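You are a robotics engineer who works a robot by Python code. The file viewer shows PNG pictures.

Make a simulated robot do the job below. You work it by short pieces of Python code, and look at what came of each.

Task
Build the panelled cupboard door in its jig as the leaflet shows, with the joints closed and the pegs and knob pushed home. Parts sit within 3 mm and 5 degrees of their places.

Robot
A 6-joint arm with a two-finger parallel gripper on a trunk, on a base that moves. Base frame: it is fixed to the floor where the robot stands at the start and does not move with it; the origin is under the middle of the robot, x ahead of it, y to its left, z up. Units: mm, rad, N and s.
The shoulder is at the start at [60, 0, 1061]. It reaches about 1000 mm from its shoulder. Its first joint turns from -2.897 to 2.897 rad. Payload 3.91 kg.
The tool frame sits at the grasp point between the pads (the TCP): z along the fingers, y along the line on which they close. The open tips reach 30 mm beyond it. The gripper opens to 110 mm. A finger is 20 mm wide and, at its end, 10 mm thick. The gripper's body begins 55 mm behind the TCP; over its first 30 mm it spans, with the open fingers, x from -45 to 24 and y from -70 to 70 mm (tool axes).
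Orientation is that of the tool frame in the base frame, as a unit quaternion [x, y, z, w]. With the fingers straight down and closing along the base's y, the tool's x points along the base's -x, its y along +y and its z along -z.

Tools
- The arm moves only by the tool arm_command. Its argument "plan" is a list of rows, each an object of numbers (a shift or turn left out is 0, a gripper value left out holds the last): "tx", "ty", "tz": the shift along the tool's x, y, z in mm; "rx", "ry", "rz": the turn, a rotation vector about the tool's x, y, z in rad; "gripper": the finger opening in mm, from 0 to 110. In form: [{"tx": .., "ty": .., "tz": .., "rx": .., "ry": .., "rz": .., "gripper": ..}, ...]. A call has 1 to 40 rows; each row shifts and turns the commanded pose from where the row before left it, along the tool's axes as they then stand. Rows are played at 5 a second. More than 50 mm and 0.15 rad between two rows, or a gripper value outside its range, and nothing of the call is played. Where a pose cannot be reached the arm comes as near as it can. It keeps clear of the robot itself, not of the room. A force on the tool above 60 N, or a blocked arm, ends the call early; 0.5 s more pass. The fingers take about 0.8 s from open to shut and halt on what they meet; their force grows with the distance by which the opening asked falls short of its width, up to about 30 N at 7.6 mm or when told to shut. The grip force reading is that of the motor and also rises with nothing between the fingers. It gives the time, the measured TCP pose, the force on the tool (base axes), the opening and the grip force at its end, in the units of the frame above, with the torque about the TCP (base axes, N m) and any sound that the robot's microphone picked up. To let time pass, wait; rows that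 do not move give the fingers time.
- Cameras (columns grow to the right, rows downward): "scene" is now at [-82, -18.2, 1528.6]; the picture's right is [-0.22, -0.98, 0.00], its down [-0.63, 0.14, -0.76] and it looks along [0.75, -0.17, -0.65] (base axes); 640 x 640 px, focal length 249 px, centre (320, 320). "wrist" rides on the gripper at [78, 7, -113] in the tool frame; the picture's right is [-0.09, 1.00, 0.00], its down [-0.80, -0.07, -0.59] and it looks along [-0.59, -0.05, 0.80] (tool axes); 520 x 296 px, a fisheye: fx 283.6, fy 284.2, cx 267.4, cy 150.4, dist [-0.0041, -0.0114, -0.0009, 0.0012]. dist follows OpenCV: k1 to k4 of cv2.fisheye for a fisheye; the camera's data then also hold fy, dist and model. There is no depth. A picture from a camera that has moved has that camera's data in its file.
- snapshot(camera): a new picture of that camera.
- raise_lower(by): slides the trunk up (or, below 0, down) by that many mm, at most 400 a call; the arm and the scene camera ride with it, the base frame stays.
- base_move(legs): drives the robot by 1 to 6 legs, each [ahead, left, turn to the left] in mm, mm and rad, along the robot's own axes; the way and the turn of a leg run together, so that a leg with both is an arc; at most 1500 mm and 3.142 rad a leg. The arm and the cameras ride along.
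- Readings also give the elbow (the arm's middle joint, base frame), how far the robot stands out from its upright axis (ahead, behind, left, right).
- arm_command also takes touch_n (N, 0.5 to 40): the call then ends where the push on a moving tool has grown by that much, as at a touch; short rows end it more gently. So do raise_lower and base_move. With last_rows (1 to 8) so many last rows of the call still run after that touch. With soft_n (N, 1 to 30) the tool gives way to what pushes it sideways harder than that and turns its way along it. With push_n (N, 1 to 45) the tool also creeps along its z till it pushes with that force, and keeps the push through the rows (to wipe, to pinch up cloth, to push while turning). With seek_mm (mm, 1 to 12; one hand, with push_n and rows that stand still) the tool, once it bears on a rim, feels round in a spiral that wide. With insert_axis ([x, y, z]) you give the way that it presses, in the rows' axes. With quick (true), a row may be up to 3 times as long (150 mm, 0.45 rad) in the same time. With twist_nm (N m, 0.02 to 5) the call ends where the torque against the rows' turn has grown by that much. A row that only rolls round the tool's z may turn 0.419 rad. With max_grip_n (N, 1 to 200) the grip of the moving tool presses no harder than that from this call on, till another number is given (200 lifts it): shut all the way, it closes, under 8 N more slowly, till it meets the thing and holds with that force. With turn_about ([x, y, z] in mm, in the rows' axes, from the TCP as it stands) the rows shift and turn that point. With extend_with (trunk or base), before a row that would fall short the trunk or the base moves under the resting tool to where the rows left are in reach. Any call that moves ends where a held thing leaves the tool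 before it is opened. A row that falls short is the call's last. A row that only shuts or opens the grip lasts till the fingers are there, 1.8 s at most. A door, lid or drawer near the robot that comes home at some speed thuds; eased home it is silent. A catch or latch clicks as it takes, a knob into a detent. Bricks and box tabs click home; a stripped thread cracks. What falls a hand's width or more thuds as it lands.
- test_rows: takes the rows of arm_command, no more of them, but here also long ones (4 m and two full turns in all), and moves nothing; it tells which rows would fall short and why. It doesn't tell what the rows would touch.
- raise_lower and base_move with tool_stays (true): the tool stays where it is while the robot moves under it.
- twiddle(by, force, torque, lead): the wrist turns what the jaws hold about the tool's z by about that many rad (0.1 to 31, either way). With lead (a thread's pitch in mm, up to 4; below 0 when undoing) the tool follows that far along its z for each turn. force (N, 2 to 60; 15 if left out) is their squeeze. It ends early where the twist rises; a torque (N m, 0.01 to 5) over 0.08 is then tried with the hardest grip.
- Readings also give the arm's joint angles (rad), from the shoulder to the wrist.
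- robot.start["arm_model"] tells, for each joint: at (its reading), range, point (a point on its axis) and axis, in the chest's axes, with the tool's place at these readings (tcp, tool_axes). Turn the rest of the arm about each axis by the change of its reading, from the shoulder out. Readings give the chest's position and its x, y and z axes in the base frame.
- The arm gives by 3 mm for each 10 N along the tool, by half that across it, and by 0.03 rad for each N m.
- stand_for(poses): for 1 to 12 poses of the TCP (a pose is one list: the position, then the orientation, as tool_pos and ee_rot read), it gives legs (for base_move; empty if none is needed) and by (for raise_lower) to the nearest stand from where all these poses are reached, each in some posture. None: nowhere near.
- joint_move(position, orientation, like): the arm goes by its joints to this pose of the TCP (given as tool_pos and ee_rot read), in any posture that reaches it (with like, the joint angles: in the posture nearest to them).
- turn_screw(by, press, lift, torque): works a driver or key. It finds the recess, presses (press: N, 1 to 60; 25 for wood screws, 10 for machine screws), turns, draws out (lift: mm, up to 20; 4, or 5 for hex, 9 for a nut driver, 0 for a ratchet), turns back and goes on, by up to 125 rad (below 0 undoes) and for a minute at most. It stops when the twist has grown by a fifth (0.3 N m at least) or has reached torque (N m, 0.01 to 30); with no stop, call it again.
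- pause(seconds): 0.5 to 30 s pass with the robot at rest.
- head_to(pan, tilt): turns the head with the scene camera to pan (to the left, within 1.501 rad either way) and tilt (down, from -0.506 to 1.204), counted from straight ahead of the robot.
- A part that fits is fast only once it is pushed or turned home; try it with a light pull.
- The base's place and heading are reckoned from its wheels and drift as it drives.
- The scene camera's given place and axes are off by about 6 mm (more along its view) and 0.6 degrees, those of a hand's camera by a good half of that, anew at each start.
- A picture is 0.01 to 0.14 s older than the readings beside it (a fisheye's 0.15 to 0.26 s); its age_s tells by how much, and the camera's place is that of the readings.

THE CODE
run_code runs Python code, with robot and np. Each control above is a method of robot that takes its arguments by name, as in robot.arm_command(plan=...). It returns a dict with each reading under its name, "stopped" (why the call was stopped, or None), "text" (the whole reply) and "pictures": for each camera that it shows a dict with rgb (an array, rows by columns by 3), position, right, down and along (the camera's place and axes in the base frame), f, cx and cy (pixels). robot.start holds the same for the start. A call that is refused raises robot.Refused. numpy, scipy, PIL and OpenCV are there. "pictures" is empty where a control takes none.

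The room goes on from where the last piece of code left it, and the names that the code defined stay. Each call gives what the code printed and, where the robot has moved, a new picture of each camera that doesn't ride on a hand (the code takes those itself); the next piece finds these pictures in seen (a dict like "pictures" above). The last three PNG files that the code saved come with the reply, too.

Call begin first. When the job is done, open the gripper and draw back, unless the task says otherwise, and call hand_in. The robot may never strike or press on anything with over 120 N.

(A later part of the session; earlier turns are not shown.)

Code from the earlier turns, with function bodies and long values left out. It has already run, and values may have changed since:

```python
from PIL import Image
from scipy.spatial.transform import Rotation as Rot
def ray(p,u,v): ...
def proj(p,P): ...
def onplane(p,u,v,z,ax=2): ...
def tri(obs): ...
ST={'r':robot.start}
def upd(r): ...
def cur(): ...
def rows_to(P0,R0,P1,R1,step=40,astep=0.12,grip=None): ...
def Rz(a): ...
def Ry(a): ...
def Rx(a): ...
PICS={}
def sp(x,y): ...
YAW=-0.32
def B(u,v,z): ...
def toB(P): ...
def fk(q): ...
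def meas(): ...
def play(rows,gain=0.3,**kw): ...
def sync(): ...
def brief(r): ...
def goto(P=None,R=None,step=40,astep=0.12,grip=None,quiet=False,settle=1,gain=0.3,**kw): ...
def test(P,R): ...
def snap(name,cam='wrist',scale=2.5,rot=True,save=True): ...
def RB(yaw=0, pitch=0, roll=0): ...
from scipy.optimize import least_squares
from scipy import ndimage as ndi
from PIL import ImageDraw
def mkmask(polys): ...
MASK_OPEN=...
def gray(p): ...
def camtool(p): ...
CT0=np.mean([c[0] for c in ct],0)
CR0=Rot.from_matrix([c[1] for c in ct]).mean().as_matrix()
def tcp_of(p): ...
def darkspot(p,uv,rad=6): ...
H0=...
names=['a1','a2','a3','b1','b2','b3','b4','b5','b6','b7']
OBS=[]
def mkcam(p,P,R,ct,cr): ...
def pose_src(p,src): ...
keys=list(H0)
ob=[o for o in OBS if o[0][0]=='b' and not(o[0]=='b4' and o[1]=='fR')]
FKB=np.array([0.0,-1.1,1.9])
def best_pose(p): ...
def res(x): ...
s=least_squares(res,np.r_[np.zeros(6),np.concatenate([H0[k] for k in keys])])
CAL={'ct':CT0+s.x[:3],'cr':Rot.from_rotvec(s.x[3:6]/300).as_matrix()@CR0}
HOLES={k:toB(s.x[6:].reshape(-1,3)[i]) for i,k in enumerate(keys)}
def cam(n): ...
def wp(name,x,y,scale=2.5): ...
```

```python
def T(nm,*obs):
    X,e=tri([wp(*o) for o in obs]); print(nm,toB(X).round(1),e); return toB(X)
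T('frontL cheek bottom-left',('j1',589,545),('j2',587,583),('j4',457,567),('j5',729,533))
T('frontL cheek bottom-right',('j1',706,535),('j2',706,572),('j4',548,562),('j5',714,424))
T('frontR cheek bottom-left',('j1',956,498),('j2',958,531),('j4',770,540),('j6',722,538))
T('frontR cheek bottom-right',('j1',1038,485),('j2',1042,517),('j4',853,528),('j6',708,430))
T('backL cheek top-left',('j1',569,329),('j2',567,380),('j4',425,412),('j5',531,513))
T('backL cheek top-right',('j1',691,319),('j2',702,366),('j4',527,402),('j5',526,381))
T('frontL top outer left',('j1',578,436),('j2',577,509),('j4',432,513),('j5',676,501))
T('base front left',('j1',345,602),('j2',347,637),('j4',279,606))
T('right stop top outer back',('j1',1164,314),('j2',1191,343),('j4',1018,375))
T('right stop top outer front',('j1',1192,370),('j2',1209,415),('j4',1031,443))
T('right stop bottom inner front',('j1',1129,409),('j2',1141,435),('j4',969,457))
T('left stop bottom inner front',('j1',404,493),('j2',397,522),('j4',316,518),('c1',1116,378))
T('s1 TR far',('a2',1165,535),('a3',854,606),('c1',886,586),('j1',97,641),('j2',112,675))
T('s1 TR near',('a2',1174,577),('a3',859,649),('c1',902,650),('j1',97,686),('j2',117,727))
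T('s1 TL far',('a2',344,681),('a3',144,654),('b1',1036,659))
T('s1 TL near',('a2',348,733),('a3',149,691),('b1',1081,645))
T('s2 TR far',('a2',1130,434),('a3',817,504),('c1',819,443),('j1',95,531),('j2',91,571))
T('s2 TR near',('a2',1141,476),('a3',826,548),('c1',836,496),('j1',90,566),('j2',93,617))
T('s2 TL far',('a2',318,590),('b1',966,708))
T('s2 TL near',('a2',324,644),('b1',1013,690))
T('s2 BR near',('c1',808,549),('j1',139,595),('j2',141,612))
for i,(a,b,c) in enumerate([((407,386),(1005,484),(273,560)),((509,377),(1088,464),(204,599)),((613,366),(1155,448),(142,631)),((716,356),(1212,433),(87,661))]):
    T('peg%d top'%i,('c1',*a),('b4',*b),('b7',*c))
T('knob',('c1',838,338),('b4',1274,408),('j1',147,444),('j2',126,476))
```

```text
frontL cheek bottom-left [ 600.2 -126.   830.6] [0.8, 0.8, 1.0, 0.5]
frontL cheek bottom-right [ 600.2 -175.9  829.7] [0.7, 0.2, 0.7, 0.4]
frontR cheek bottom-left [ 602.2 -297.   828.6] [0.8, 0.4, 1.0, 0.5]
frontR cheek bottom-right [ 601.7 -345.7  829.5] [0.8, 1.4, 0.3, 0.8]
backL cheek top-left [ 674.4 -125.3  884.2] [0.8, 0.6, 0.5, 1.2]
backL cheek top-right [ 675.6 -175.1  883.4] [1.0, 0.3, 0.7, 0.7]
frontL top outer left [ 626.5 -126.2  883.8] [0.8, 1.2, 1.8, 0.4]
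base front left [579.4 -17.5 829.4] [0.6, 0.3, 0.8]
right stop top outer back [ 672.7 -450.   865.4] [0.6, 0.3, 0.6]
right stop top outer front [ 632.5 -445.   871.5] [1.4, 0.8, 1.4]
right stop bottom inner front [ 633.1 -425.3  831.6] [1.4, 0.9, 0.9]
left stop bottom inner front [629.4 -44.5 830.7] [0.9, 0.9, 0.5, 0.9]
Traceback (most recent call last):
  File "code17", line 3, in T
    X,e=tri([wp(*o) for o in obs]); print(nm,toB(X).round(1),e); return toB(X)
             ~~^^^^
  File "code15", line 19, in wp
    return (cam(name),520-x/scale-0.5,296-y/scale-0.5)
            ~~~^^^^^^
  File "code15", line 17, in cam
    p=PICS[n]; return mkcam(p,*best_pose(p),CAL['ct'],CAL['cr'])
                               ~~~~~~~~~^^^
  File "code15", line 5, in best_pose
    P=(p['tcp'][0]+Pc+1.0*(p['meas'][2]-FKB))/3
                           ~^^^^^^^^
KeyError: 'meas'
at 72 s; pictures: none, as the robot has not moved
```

```python
def best_pose(p):
    Pc,Rc=tcp_of(p)
    if 'meas' not in p: return (Pc+p['tcp'][0])/2,Rc
    P=(p['tcp'][0]+Pc+1.0*(p['meas'][2]-FKB))/3
    if np.linalg.norm(p['cmd'][0]-P)<2.5 and not p.get('contact'): P=0.8*P+0.2*p['cmd'][0]
    return P,Rc
goto(B(600,-150,1060),RB(-np.pi/2,0.15),quiet=True)
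goto(B(560,130,1060),RB(-np.pi/2,0.15),quiet=True)
goto(B(560,170,970),RB(-np.pi/2,0.15),quiet=True); snap('s1')
goto(B(550,300,970),RB(-np.pi/2,0.15),quiet=True); snap('s2',save=False)
goto(B(545,430,970),RB(-np.pi/2,0.15),quiet=True); snap('s3')
goto(B(510,430,970),RB(0,0.15),quiet=True); snap('s4',save=False)
goto(B(510,295,1030),RB(0,0.15),quiet=True); snap('s5')
goto(B(510,170,970),RB(0,0.15),quiet=True); snap('s6',save=False)
T('s1 TR far',('a2',1165,535),('a3',854,606),('c1',886,586),('j1',97,641),('j2',112,675))
T('s1 TR near',('a2',1174,577),('a3',859,649),('c1',902,650),('j1',97,686),('j2',117,727))
T('s1 TL far',('a2',344,681),('a3',144,654),('b1',1036,659))
T('s1 TL near',('a2',348,733),('a3',149,691),('b1',1081,645))
T('s2 TR far',('a2',1130,434),('a3',817,504),('c1',819,443),('j1',95,531),('j2',91,571))
T('s2 TR near',('a2',1141,476),('a3',826,548),('c1',836,496),('j1',90,566),('j2',93,617))
T('s2 TL far',('a2',318,590),('b1',966,708))
T('s2 TL near',('a2',324,644),('b1',1013,690))
T('s2 BR near',('c1',808,549),('j1',139,595),('j2',141,612))
for i,(a,b,c) in enumerate([((407,386),(1005,484),(273,560)),((509,377),(1088,464),(204,599)),((613,366),(1155,448),(142,631)),((716,356),(1212,433),(87,661))]):
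    T('peg%d top'%i,('c1',*a),('b4',*b),('b7',*c))
T('knob',('c1',838,338),('b4',1274,408),('j1',147,444),('j2',126,476))
```

```text
s1 TR far [550.8 105.8 849.5] [2.6, 2.0, 2.0, 1.1, 4.7]
s1 TR near [528.2 105.2 850. ] [2.3, 1.0, 2.0, 1.0, 1.4]
s1 TL far [535.8 485.3 848.4] [0.4, 1.0, 1.2]
s1 TL near [513.9 484.7 848.1] [0.5, 1.0, 0.6]
s2 TR far [603.9 116.6 849.8] [2.1, 0.4, 2.1, 1.1, 1.7]
s2 TR near [582.6 115.6 850.7] [2.3, 1.9, 2.0, 3.9, 1.2]
s2 TL far [572.4 495.5 848.5] [0.3, 0.3]
s2 TL near [550.2 493.9 847.7] [0.3, 0.3]
s2 BR near [583.6 117.2 804.6] [1.7, 1.1, 1.1]
peg0 top [646.2 266.7 839.5] [1.9, 1.3, 2.1]
peg1 top [647.7 226.5 839.5] [1.5, 1.6, 1.9]
peg2 top [648.6 187.4 840.1] [1.6, 1.4, 2.1]
peg3 top [649.6 147.9 840.7] [1.3, 1.4, 2.1]
knob [652.7  96.3 844.9] [1.8, 1.7, 0.7, 0.9]
at 90 s; pictures: scene, s1.png, s3.png, s5.png
```

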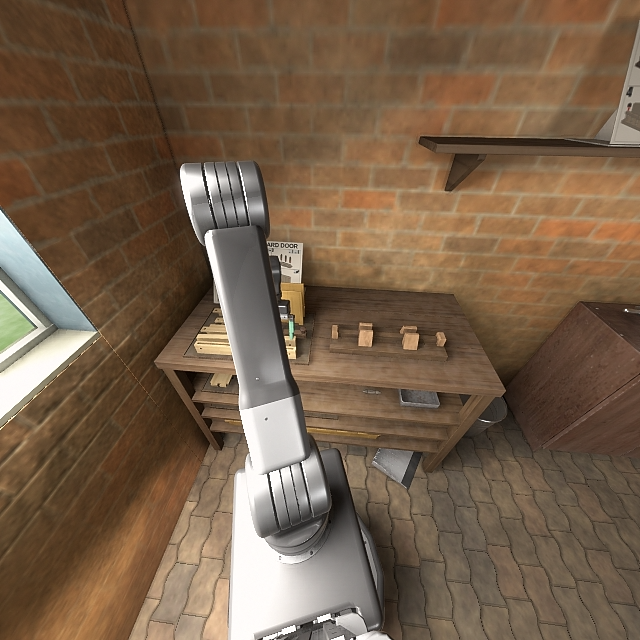

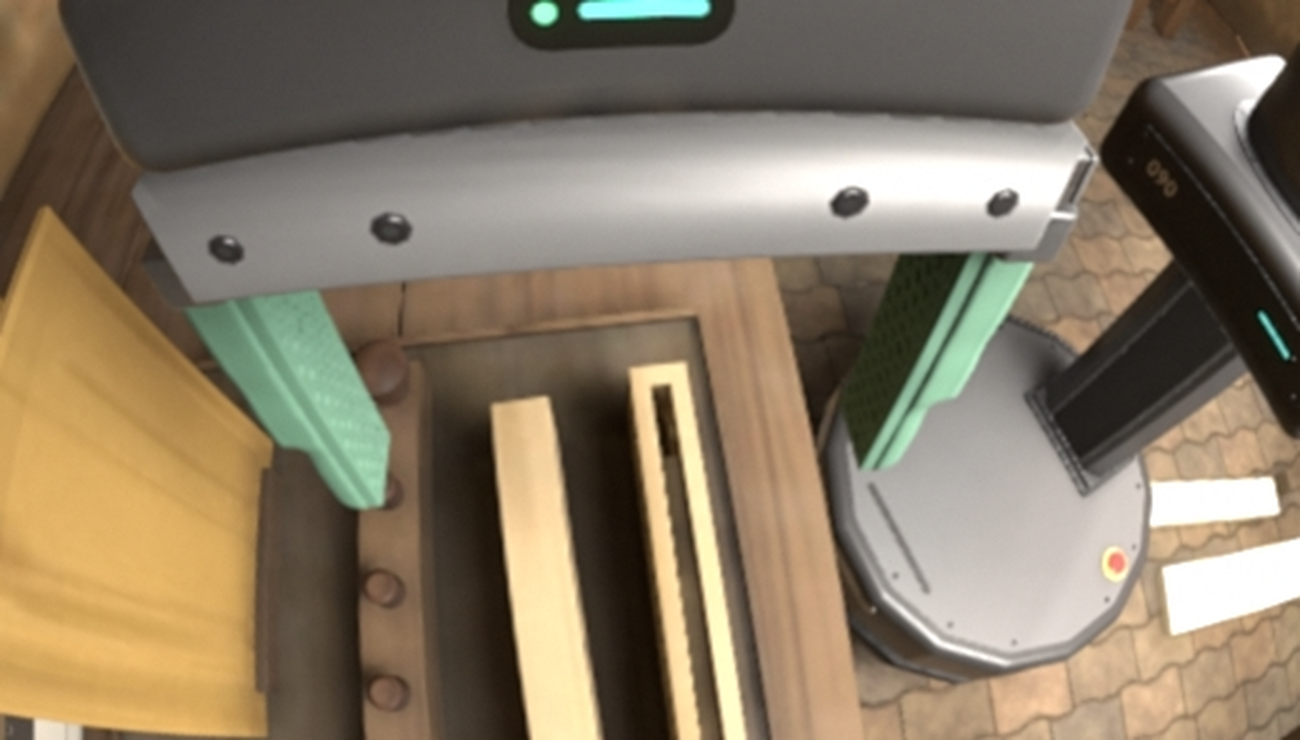

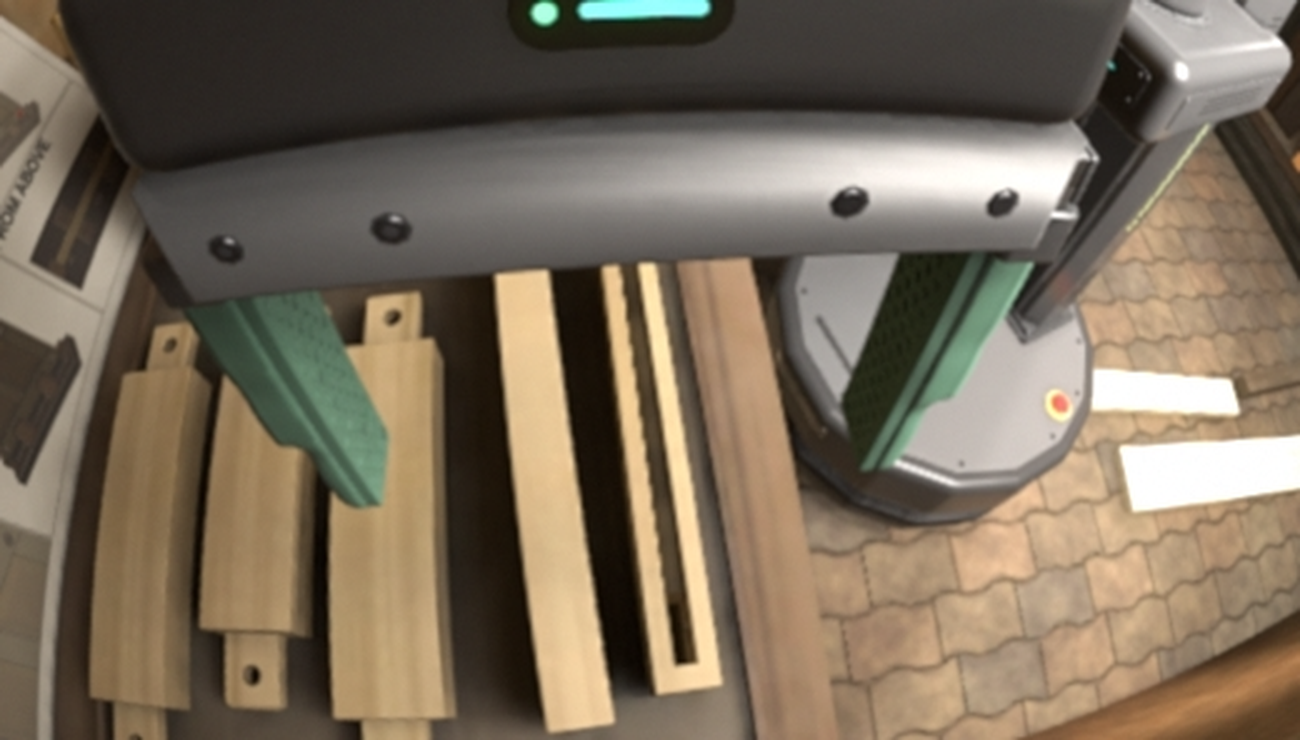

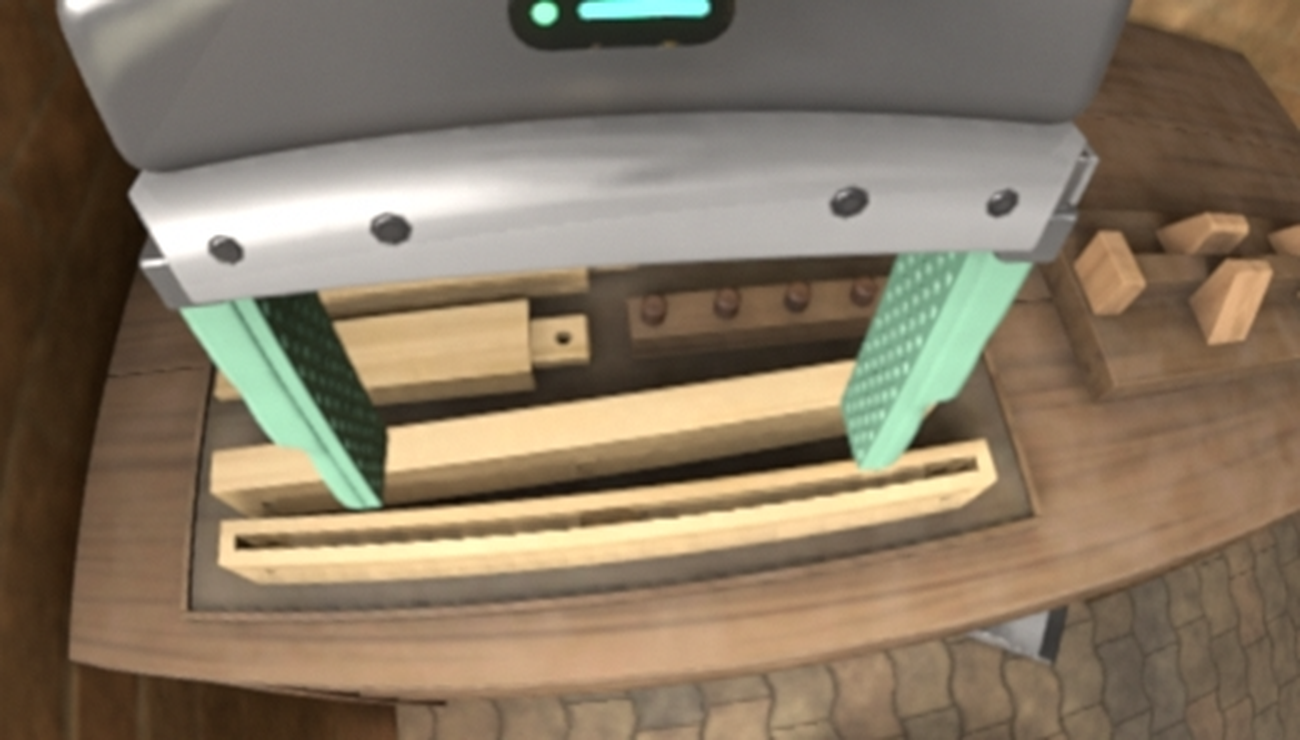

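```python
RBm=Rz(YAW)
def rect(c,ax,ay,hx,hy,sign=1):
    # segments (A,B,inward direction,sign); sign +1: inside is brighter, -1 darker, 0 either
    c=np.array(c,float);ax=np.array(ax,float);ay=np.array(ay,float)
    return [(c+hx*ax-hy*ay,c+hx*ax+hy*ay,-ax,sign),(c-hx*ax-hy*ay,c-hx*ax+hy*ay,ax,sign),(c-hx*ax+hy*ay,c+hx*ax+hy*ay,-ay,sign),(c-hx*ax-hy*ay,c+hx*ax-hy*ay,ay,sign)]
def camB(n,d=None):
    c=cam(n) if isinstance(n,str) else n
    q={k:c[k] for k in('f','fy','cx','cy','dist','model') if k in c}
    C=RBm.T@np.array([c['right'],c['down'],c['along']]).T; q['position']=RBm.T@c['position']
    q['right'],q['down'],q['along']=C.T; return q
def shiftcam(c,d):
    q=dict(c); q['position']=c['position']+d[:3]
    R=Rot.from_rotvec(d[3:6]/1000).as_matrix()
    for k in('right','down','along'): q[k]=R@c[k]
    return q
def find_edges(n,c,segs,rng,mask,thr,spacing=4,img=None):
    g=gray(PICS[n]) if img is None else img(PICS[n]); out=[]
    for si,(A,Bq,inw,sg) in enumerate(segs):
        uv=proj(c,np.array([A,Bq])); Lp=np.linalg.norm(uv[0]-uv[1])
        m=int(np.clip(Lp/spacing,3,40)); e=min(0.3,2.5/max(Lp,1)); ts=np.linspace(e,1-e,m)
        Pp=A[None]+ts[:,None]*(Bq-A)[None]
        if ((Pp-c['position'])@c['along']).min()<5: continue
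        u=proj(c,Pp); tg=proj(c,Pp+(Bq-A)*0.001)-u; tg/=np.linalg.norm(tg,axis=1)[:,None]+1e-12
        nn=np.c_[-tg[:,1],tg[:,0]]; iw=proj(c,Pp+0.1*inw)-u; nn*=np.sign((nn*iw).sum(1))[:,None]
        ss=np.arange(-rng-1,rng+1.01,0.25)
        for j in range(m):
            pts=u[j]+ss[:,None]*nn[j]
            if pts[:,0].min()<2 or pts[:,0].max()>517 or pts[:,1].min()<2 or pts[:,1].max()>293: continue
            if mask is not None and mask[pts[:,1].round().astype(int),pts[:,0].round().astype(int)].any(): continue
            pr=sum(ndi.map_coordinates(g,[pts[:,1]+k*tg[j,1],pts[:,0]+k*tg[j,0]],order=1) for k in(-1,0,1))/3
            d=ndi.gaussian_filter1d(pr,2.5,order=1)*4
            d=np.abs(d) if sg==0 else d*sg
            k=np.argmax(d[4:-4])+4
            if d[k]<thr or k<=4 or k>=len(d)-5: continue
            o=0.5*(d[k-1]-d[k+1])/(d[k-1]-2*d[k]+d[k+1]-1e-9)
            out.append((si,ts[j],*(u[j]+(ss[k]+o*0.25)*nn[j]),*nn[j],d[k]))
    return np.array(out).reshape(-1,7)
def fit(model,x0,names,prior=None,rngs=(5,3,2,1.5),mask=None,thr=5,sp=0.5,sr=0.7,cams=None,img=None,verbose=True,segsel=None):
    x0=np.array(x0,float); x=x0.copy(); nx=len(x)
    cams0={n:(cams[n] if cams else camB(n)) for n in names}; D=np.zeros((len(names),6))
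    prior=np.full(nx,20.) if prior is None else np.array(prior,float)
    for rg in rngs:
        segs=model(x)
        E={n:find_edges(n,shiftcam(cams0[n],D[i]),segs,rg,(mask[n] if isinstance(mask,dict) else MASK_OPEN if mask is None else mask),thr,img=img) for i,n in enumerate(names)}
        if segsel: E={n:e[[segsel(n,int(s)) for s in e[:,0]]] if len(e) else e for n,e in E.items()}
        def res(z):
            segs=model(z[:nx]); A=np.array([s[0] for s in segs]);Bq=np.array([s[1] for s in segs]); Dd=z[nx:].reshape(-1,6); o=[]
            for i,n in enumerate(names):
                e=E[n]
                if not len(e): continue
                si=e[:,0].astype(int); Pp=A[si]+e[:,1:2]*(Bq[si]-A[si])
                r=((proj(shiftcam(cams0[n],Dd[i]),Pp)-e[:,2:4])*e[:,4:6]).sum(1)/0.35
                o.append(np.sign(r)*np.sqrt(np.log1p(r*r))*0.6)
            return np.concatenate(o+[(z[:nx]-x0)/prior,(Dd[:,:3]/sp).ravel(),(Dd[:,3:]/sr).ravel()])
        s=least_squares(res,np.r_[x,D.ravel()],max_nfev=25); x=s.x[:nx]; D=s.x[nx:].reshape(-1,6)
    sd=np.sqrt(np.diag(np.linalg.pinv(s.jac.T@s.jac)))[:nx]
    ne=sum(len(e) for e in E.values())
    if verbose: print('x',x.round(2),'\nsd',sd.round(2),'n',ne,'med',np.median(np.abs(s.fun[:ne])).round(2),'D',np.abs(D).max(0).round(2))
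    return x,{n:shiftcam(cams0[n],D[i]) for i,n in enumerate(names)},E
def overlay(n,c,segs,fn,E=None,scale=3,crop=None,pts=None,gamma=1.0):
    rgb=PICS[n]['rgb']
    if gamma!=1: rgb=(255*(rgb/255.)**gamma).astype(np.uint8)
    im=Image.fromarray(rgb).resize((int(520*scale),int(296*scale)),Image.BICUBIC); d=ImageDraw.Draw(im)
    for s in segs:
        Pp=s[0]+np.linspace(0,1,20)[:,None]*(s[1]-s[0]); u=(proj(c,Pp)+0.5)*scale
        d.line([tuple(a) for a in u],fill=(255,0,0),width=1)
    if E is not None:
        for e in E: a=(e[2:4]+0.5)*scale; d.ellipse([a[0]-1,a[1]-1,a[0]+1,a[1]+1],fill=(0,0,255))
    if pts is not None:
        for a in (proj(c,np.array(pts,float))+0.5)*scale: d.line([a[0]-5,a[1],a[0]+5,a[1]],fill=(0,255,255)); d.line([a[0],a[1]-5,a[0],a[1]+5],fill=(0,255,255))
    im=im.rotate(180)
    if crop: im=im.crop([int(v*scale/2.5) for v in crop])
    if fn: im.save(fn)
    return im
def axes(deg):
    a=np.radians(deg); return np.array([np.cos(a),np.sin(a),0]),np.array([-np.sin(a),np.cos(a),0])
def m_s1(x):
    u,v,z,a,Ln,Th,gl,gw=x; eu,ev=axes(a)
    return rect([u,v,z],eu,ev,Th/2,Ln/2,1)+rect([u,v,z],eu,ev,gw/2,gl/2,-1)
nm=['s1','s2','s3','s4','s5','s6','c1']
xs1,cs,E=fit(m_s1,[532,295,849,2.2,380,22,360,8],nm)
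overlay('s4',cs['s4'],m_s1(xs1),'o1.png',E['s4'])
overlay('s2',cs['s2'],m_s1(xs1),'o2.png',E['s2'])
def m_s2(x):
    u,v,z,a,Ln,Th=x; eu,ev=axes(a)
    return rect([u,v,z],eu,ev,Th/2,Ln/2,1)
xs2,cs,E=fit(m_s2,[577,305,849,4.8,380,22],nm)
overlay('s6',cs['s6'],m_s2(xs2),'o3.png',E['s6'])
```

```text
x [531.87 296.06 851.     1.81 378.19  22.72 360.27   7.62] 
sd [0.22 0.26 0.66 0.02 0.69 0.09 0.69 0.07] n 824 med 0.2 D [0.71 0.84 0.27 0.49 0.27 0.54]
x [576.79 306.4  851.3    4.43 378.36  22.45] 
sd [0.31 0.3  0.8  0.03 0.86 0.11] n 366 med 0.2 D [0.41 0.61 0.4  0.36 0.24 0.17]
at 90 s; pictures: o1.png, o2.png, o3.png
```

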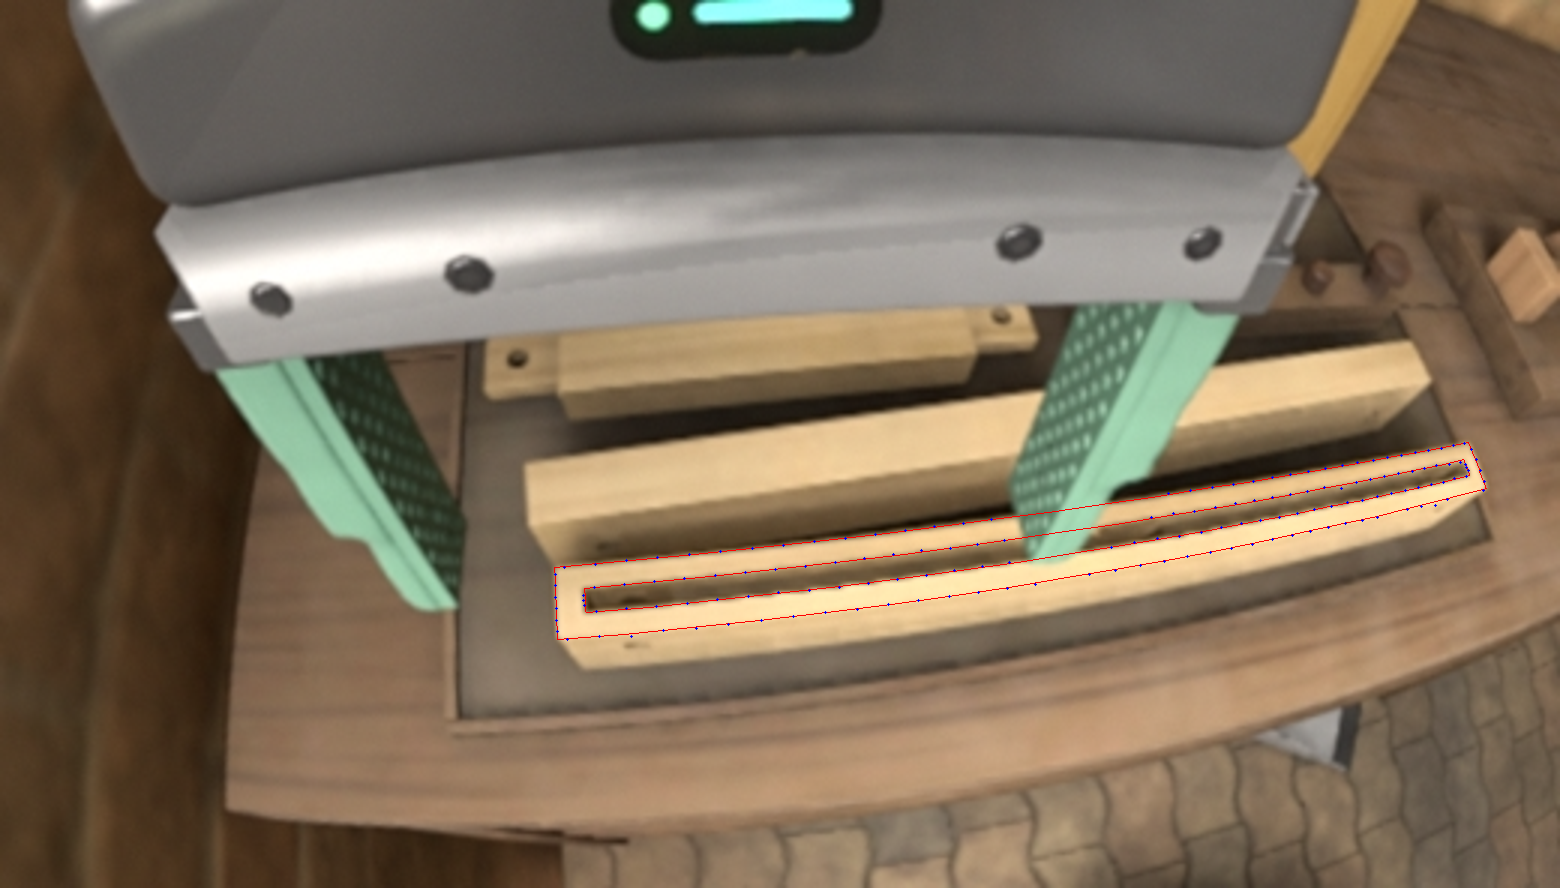

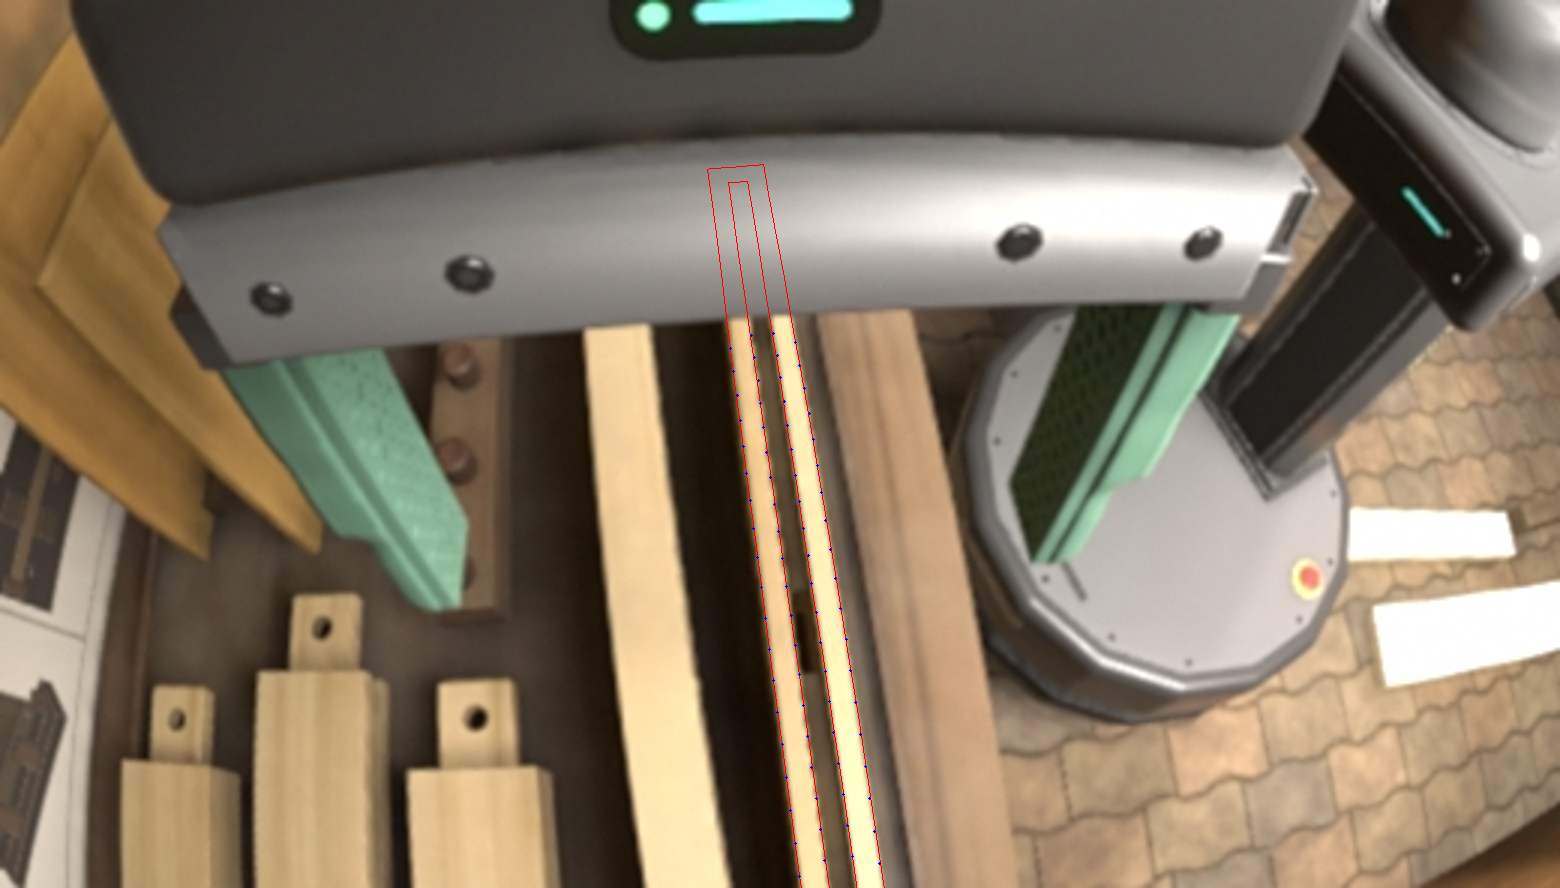

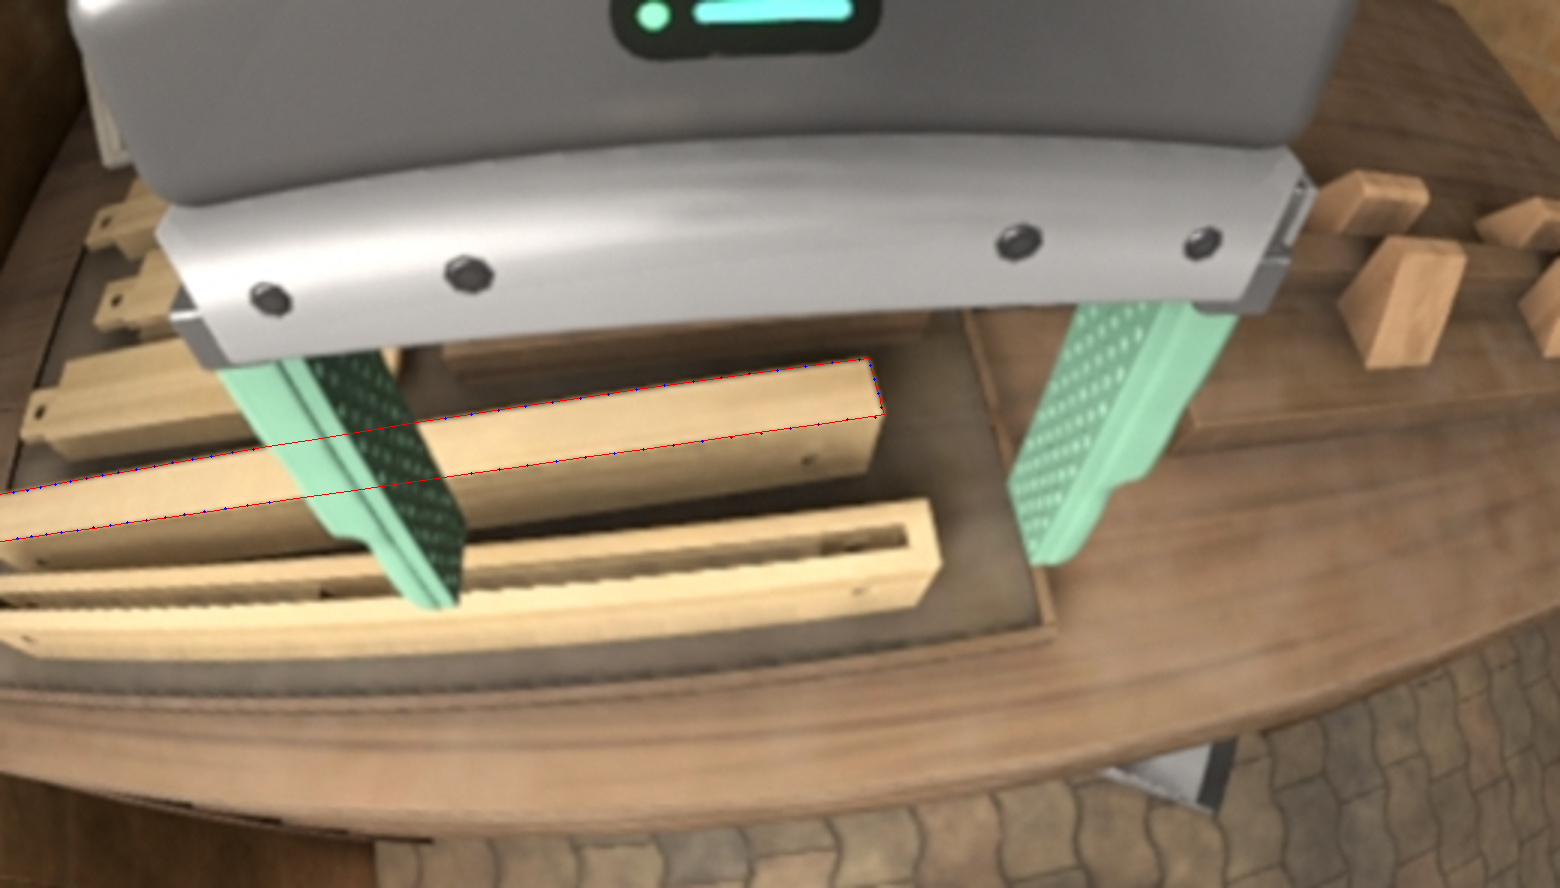

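```python
EZ=np.array([0,0,1.])
def m_jig(x):
    u,v,a,zt,zb,cv,cl,wo,wb,wi,zi,so,sw,zs,si=x; eu,ev=axes(a); c=np.array([u,v,0.]); S=[]
    for sv in(1,-1):
        for su in(1,-1):
            P=lambda du,dv,z:c+su*du*eu+(sv*cv+dv)*ev+z*EZ
            h=cl/2
            if su==1: S.append((P(wo,-h,zt),P(wo,h,zt),-su*eu,1))
            else:
                S.append((P(wb,-h,zb),P(wb,h,zb),-su*eu,1))
                for e in(1,-1): S.append((P(wb,e*h,zb),P(wo,e*h,zt),-e*ev,1))
            S.append((P(wi,-h,zi),P(wi,h,zi),su*eu,1))
        Q=lambda du,dv,z:c+du*eu+sv*dv*ev+z*EZ
        S.append((Q(-sw,so,zs),Q(sw,so,zs),-sv*ev,1))
        S.append((Q(sw,si+5,zs),Q(sw,so,zs),-eu,1))
        S.append((Q(-sw,si,zb),Q(-sw,so,zb),eu,1))
    return S
nm=['j1','j2','j3','j4','j5','j6','s5','s6','c1']
xj,cs,E=fit(m_jig,[651,-235.7,0.6,884,830,85,50,24.5,50,11.5,878,210,20,869,190],nm,rngs=(3,2,1.5,1.5))
overlay('j3',cs['j3'],m_jig(xj),'o1.png',E['j3'],scale=4,crop=(150,250,1300,650))
overlay('j5',cs['j5'],m_jig(xj),'o2.png',E['j5'],scale=5,crop=(400,250,900,740))
def m_rail(x):
    u,v,z,a,Ln,W,Lt,Wt,zt=x; eu,ev=axes(a)
    S=rect([u,v,z],eu,ev,W/2,Ln/2,1); c=np.array([u,v,zt])
    for s in(1,-1):
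        S.append((c+s*Lt/2*ev-Wt/2*eu,c+s*Lt/2*ev+Wt/2*eu,-s*ev,1))
        for k in(1,-1): S.append((c+s*(Ln/2+6)*ev+k*Wt/2*eu,c+s*(Lt/2-2)*ev+k*Wt/2*eu,-k*eu,1))
    return S
XR={}
for k in 'nmf':
    c=(HOLES[k+'R']+HOLES[k+'L'])/2; d=HOLES[k+'L']-HOLES[k+'R']; a=np.degrees(np.arctan2(-d[0],d[1])); print(k,c,a,np.linalg.norm(d))
    XR[k],cs,E=fit(m_rail,[c[0],c[1],829.5,a,160,44,220,28,822.3],['b1','b2','b3','b4','b5','b6','b7','s2','s3'],rngs=(3,2,1.5))
overlay('b2',cs['b2'],sum([m_rail(XR[k]) for k in 'nmf'],[]),'o3.png',E['b2'])
```

```text
x [ 650.53 -235.      0.59  881.81  828.16   84.84   50.04   25.54   49.41   12.01  878.25  215.56   19.82  865.32  189.97] 
sd [ 0.22  0.28  0.03  0.56  0.51  0.15  0.17  0.18  0.13  0.1   0.46  0.34  0.16  0.41 20.  ] n 656 med 0.24 D [0.39 0.6  0.54 0.72 0.37 0.26]
n [637.414 411.791 822.048] 1.7143815324780567 193.86081590215198
x [637.66 411.5  829.4    1.81 158.2   44.14 220.84  26.61 821.24] 
sd [0.19 0.2  0.55 0.04 0.37 0.1  0.56 0.19 0.62] n 797 med 0.22 D [0.44 1.43 0.56 0.75 0.32 0.27]
m [698.485 379.369 822.001] 1.1167261845622338 193.85684667146742
x [698.68 378.99 829.32   1.2  158.31  44.31 220.64  26.59 821.53] 
sd [0.22 0.22 0.55 0.04 0.36 0.11 0.49 0.18 0.6 ] n 786 med 0.19 D [0.6  1.24 0.44 0.7  0.39 0.36]
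f [760.797 415.925 822.346] 1.7353865155411483 193.55298488522035
x [761.16 415.74 829.45   1.8  158.14  44.15 221.08  27.92 820.78] 
sd [0.3  0.22 0.56 0.05 0.37 0.12 0.57 0.31 0.65] n 626 med 0.18 D [0.67 0.46 0.63 0.29 0.58 0.26]
at 90 s; pictures: o1.png, o2.png, o3.png
```

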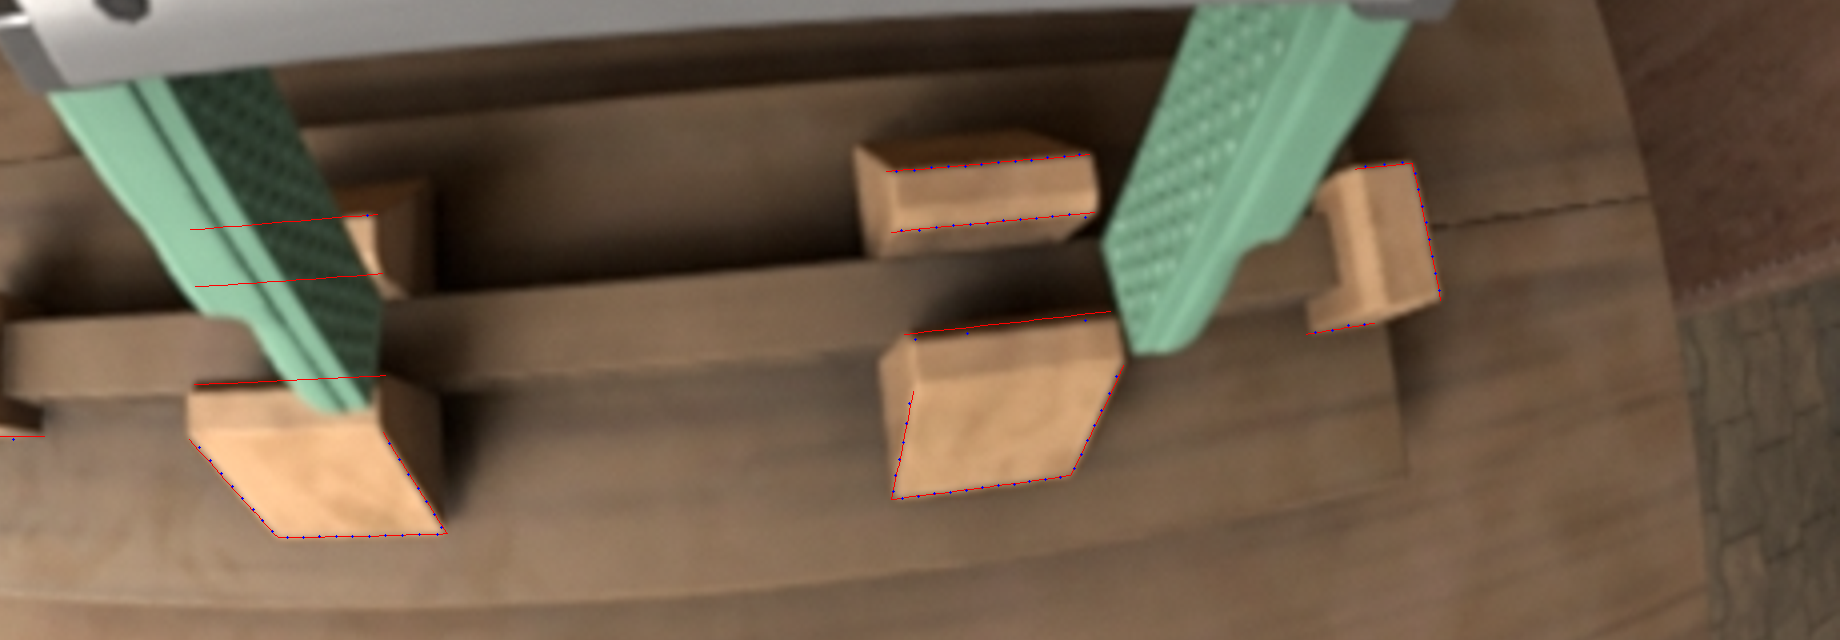

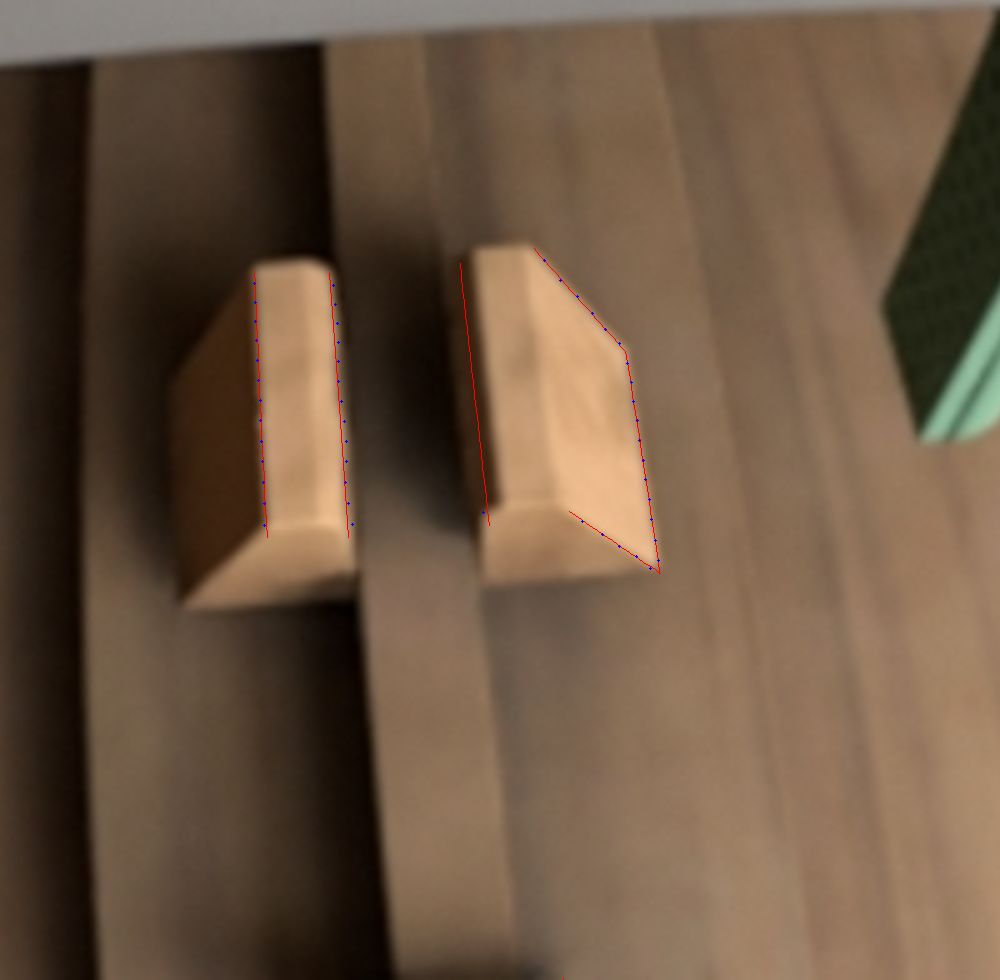

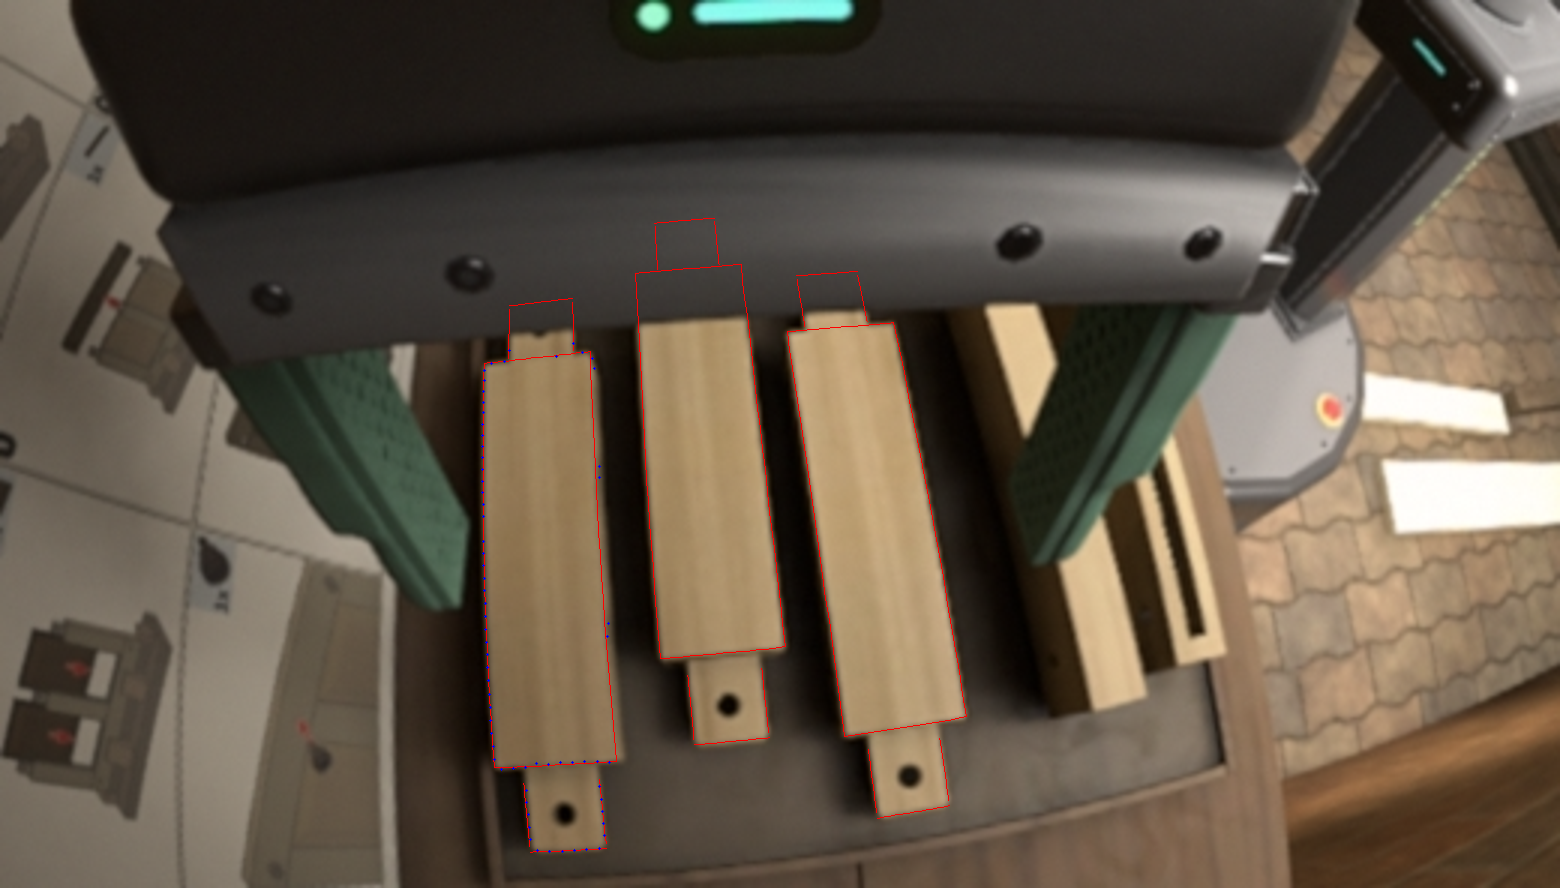

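```python
TC=mkcam(PICS['j1'],np.zeros(3),np.eye(3),CAL['ct'],CAL['cr'])
def tp(x,y,val,ax,scale=2.5): return onplane(TC,520-x/scale-0.5,296-y/scale-0.5,val,ax)
print('right finger inner face y=-55')
for q in [(842,405),(861,469),(899,255),(966,256),(912,368)]: print(q,tp(*q,-55,1))
print('left finger inner face y=55')
for q in [(389,436),(383,503),(319,292),(255,298)]: print(q,tp(*q,55,1))
for xx in (6,10):
  print('x',xx)
  for q in [(888,468),(927,408),(958,397),(1031,264),(347,506),(300,448),(272,443),(184,309)]: print(q,tp(*q,xx,0))
Image.fromarray(PICS['j5']['rgb']).resize((520*6,296*6),Image.BICUBIC).rotate(180).crop((1900,550,2600,1250)).save('o1.png')
```

```text
right finger inner face y=-55
(842, 405) [ -9.77  -55.     29.976]
(861, 469) [  8.602 -55.     29.604]
(899, 255) [-11.5   -55.    -20.772]
(966, 256) [  7.085 -55.    -39.364]
(912, 368) [  7.35  -55.     -8.985]
left finger inner face y=55
(389, 436) [-7.371 55.    24.917]
(383, 503) [ 9.92  55.    25.197]
(319, 292) [ -7.95   55.    -24.656]
(255, 298) [ 10.711  55.    -44.064]
x 6
(888, 468) [  6.    -65.1    36.259]
(927, 408) [  6.    -65.634   8.957]
(958, 397) [  6.    -72.3     5.698]
(1031, 264) [  6.    -70.892 -35.984]
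(347, 506) [ 6.    67.398 34.122]
(300, 448) [ 6.    68.315  6.225]
(272, 443) [ 6.    73.945  3.735]
(184, 309) [  6.     72.619 -38.665]
x 10
(888, 468) [ 10.    -61.145  27.981]
(927, 408) [ 10.    -61.649   2.189]
(958, 397) [ 10.    -67.947  -0.89 ]
(1031, 264) [ 10.    -66.617 -40.266]
(347, 506) [10.    64.025 25.962]
(300, 448) [10.    64.891 -0.392]
(272, 443) [10.    70.209 -2.744]
(184, 309) [ 10.     68.957 -42.799]
at 90 s; pictures: o1.png
```

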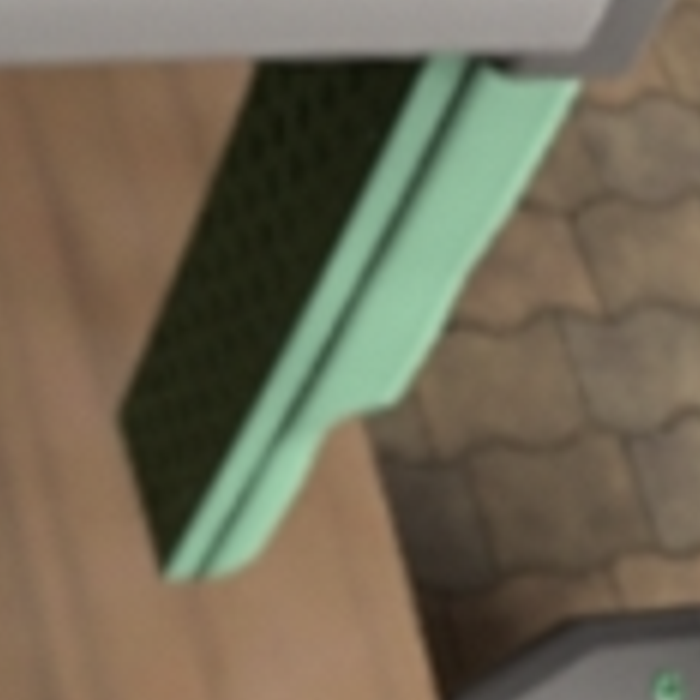

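```python
goto(B(532,296,1000),RB(-np.pi/2,0),quiet=True)
ims=[]
for w in (60,30,10,0):
    r=play([{'gripper':w},{},{},{}]); snap('f%d'%w,save=False); PICS['f%d'%w]['w']=ST['r']['width']; print(ST['r']['width'],ST['r']['finger_force'])
    ims.append(np.array(Image.fromarray(PICS['f%d'%w]['rgb']).resize((520*4,296*4),Image.BICUBIC).rotate(180).crop((650,380,1350,880))))
Image.fromarray(np.vstack([np.hstack(ims[:2]),np.hstack(ims[2:])])).save('o1.png')
```

```text
60.3 0.0
30.7 0.1
10.1 0.2
0.0 21.7
at 100 s; pictures: scene, o1.png
```

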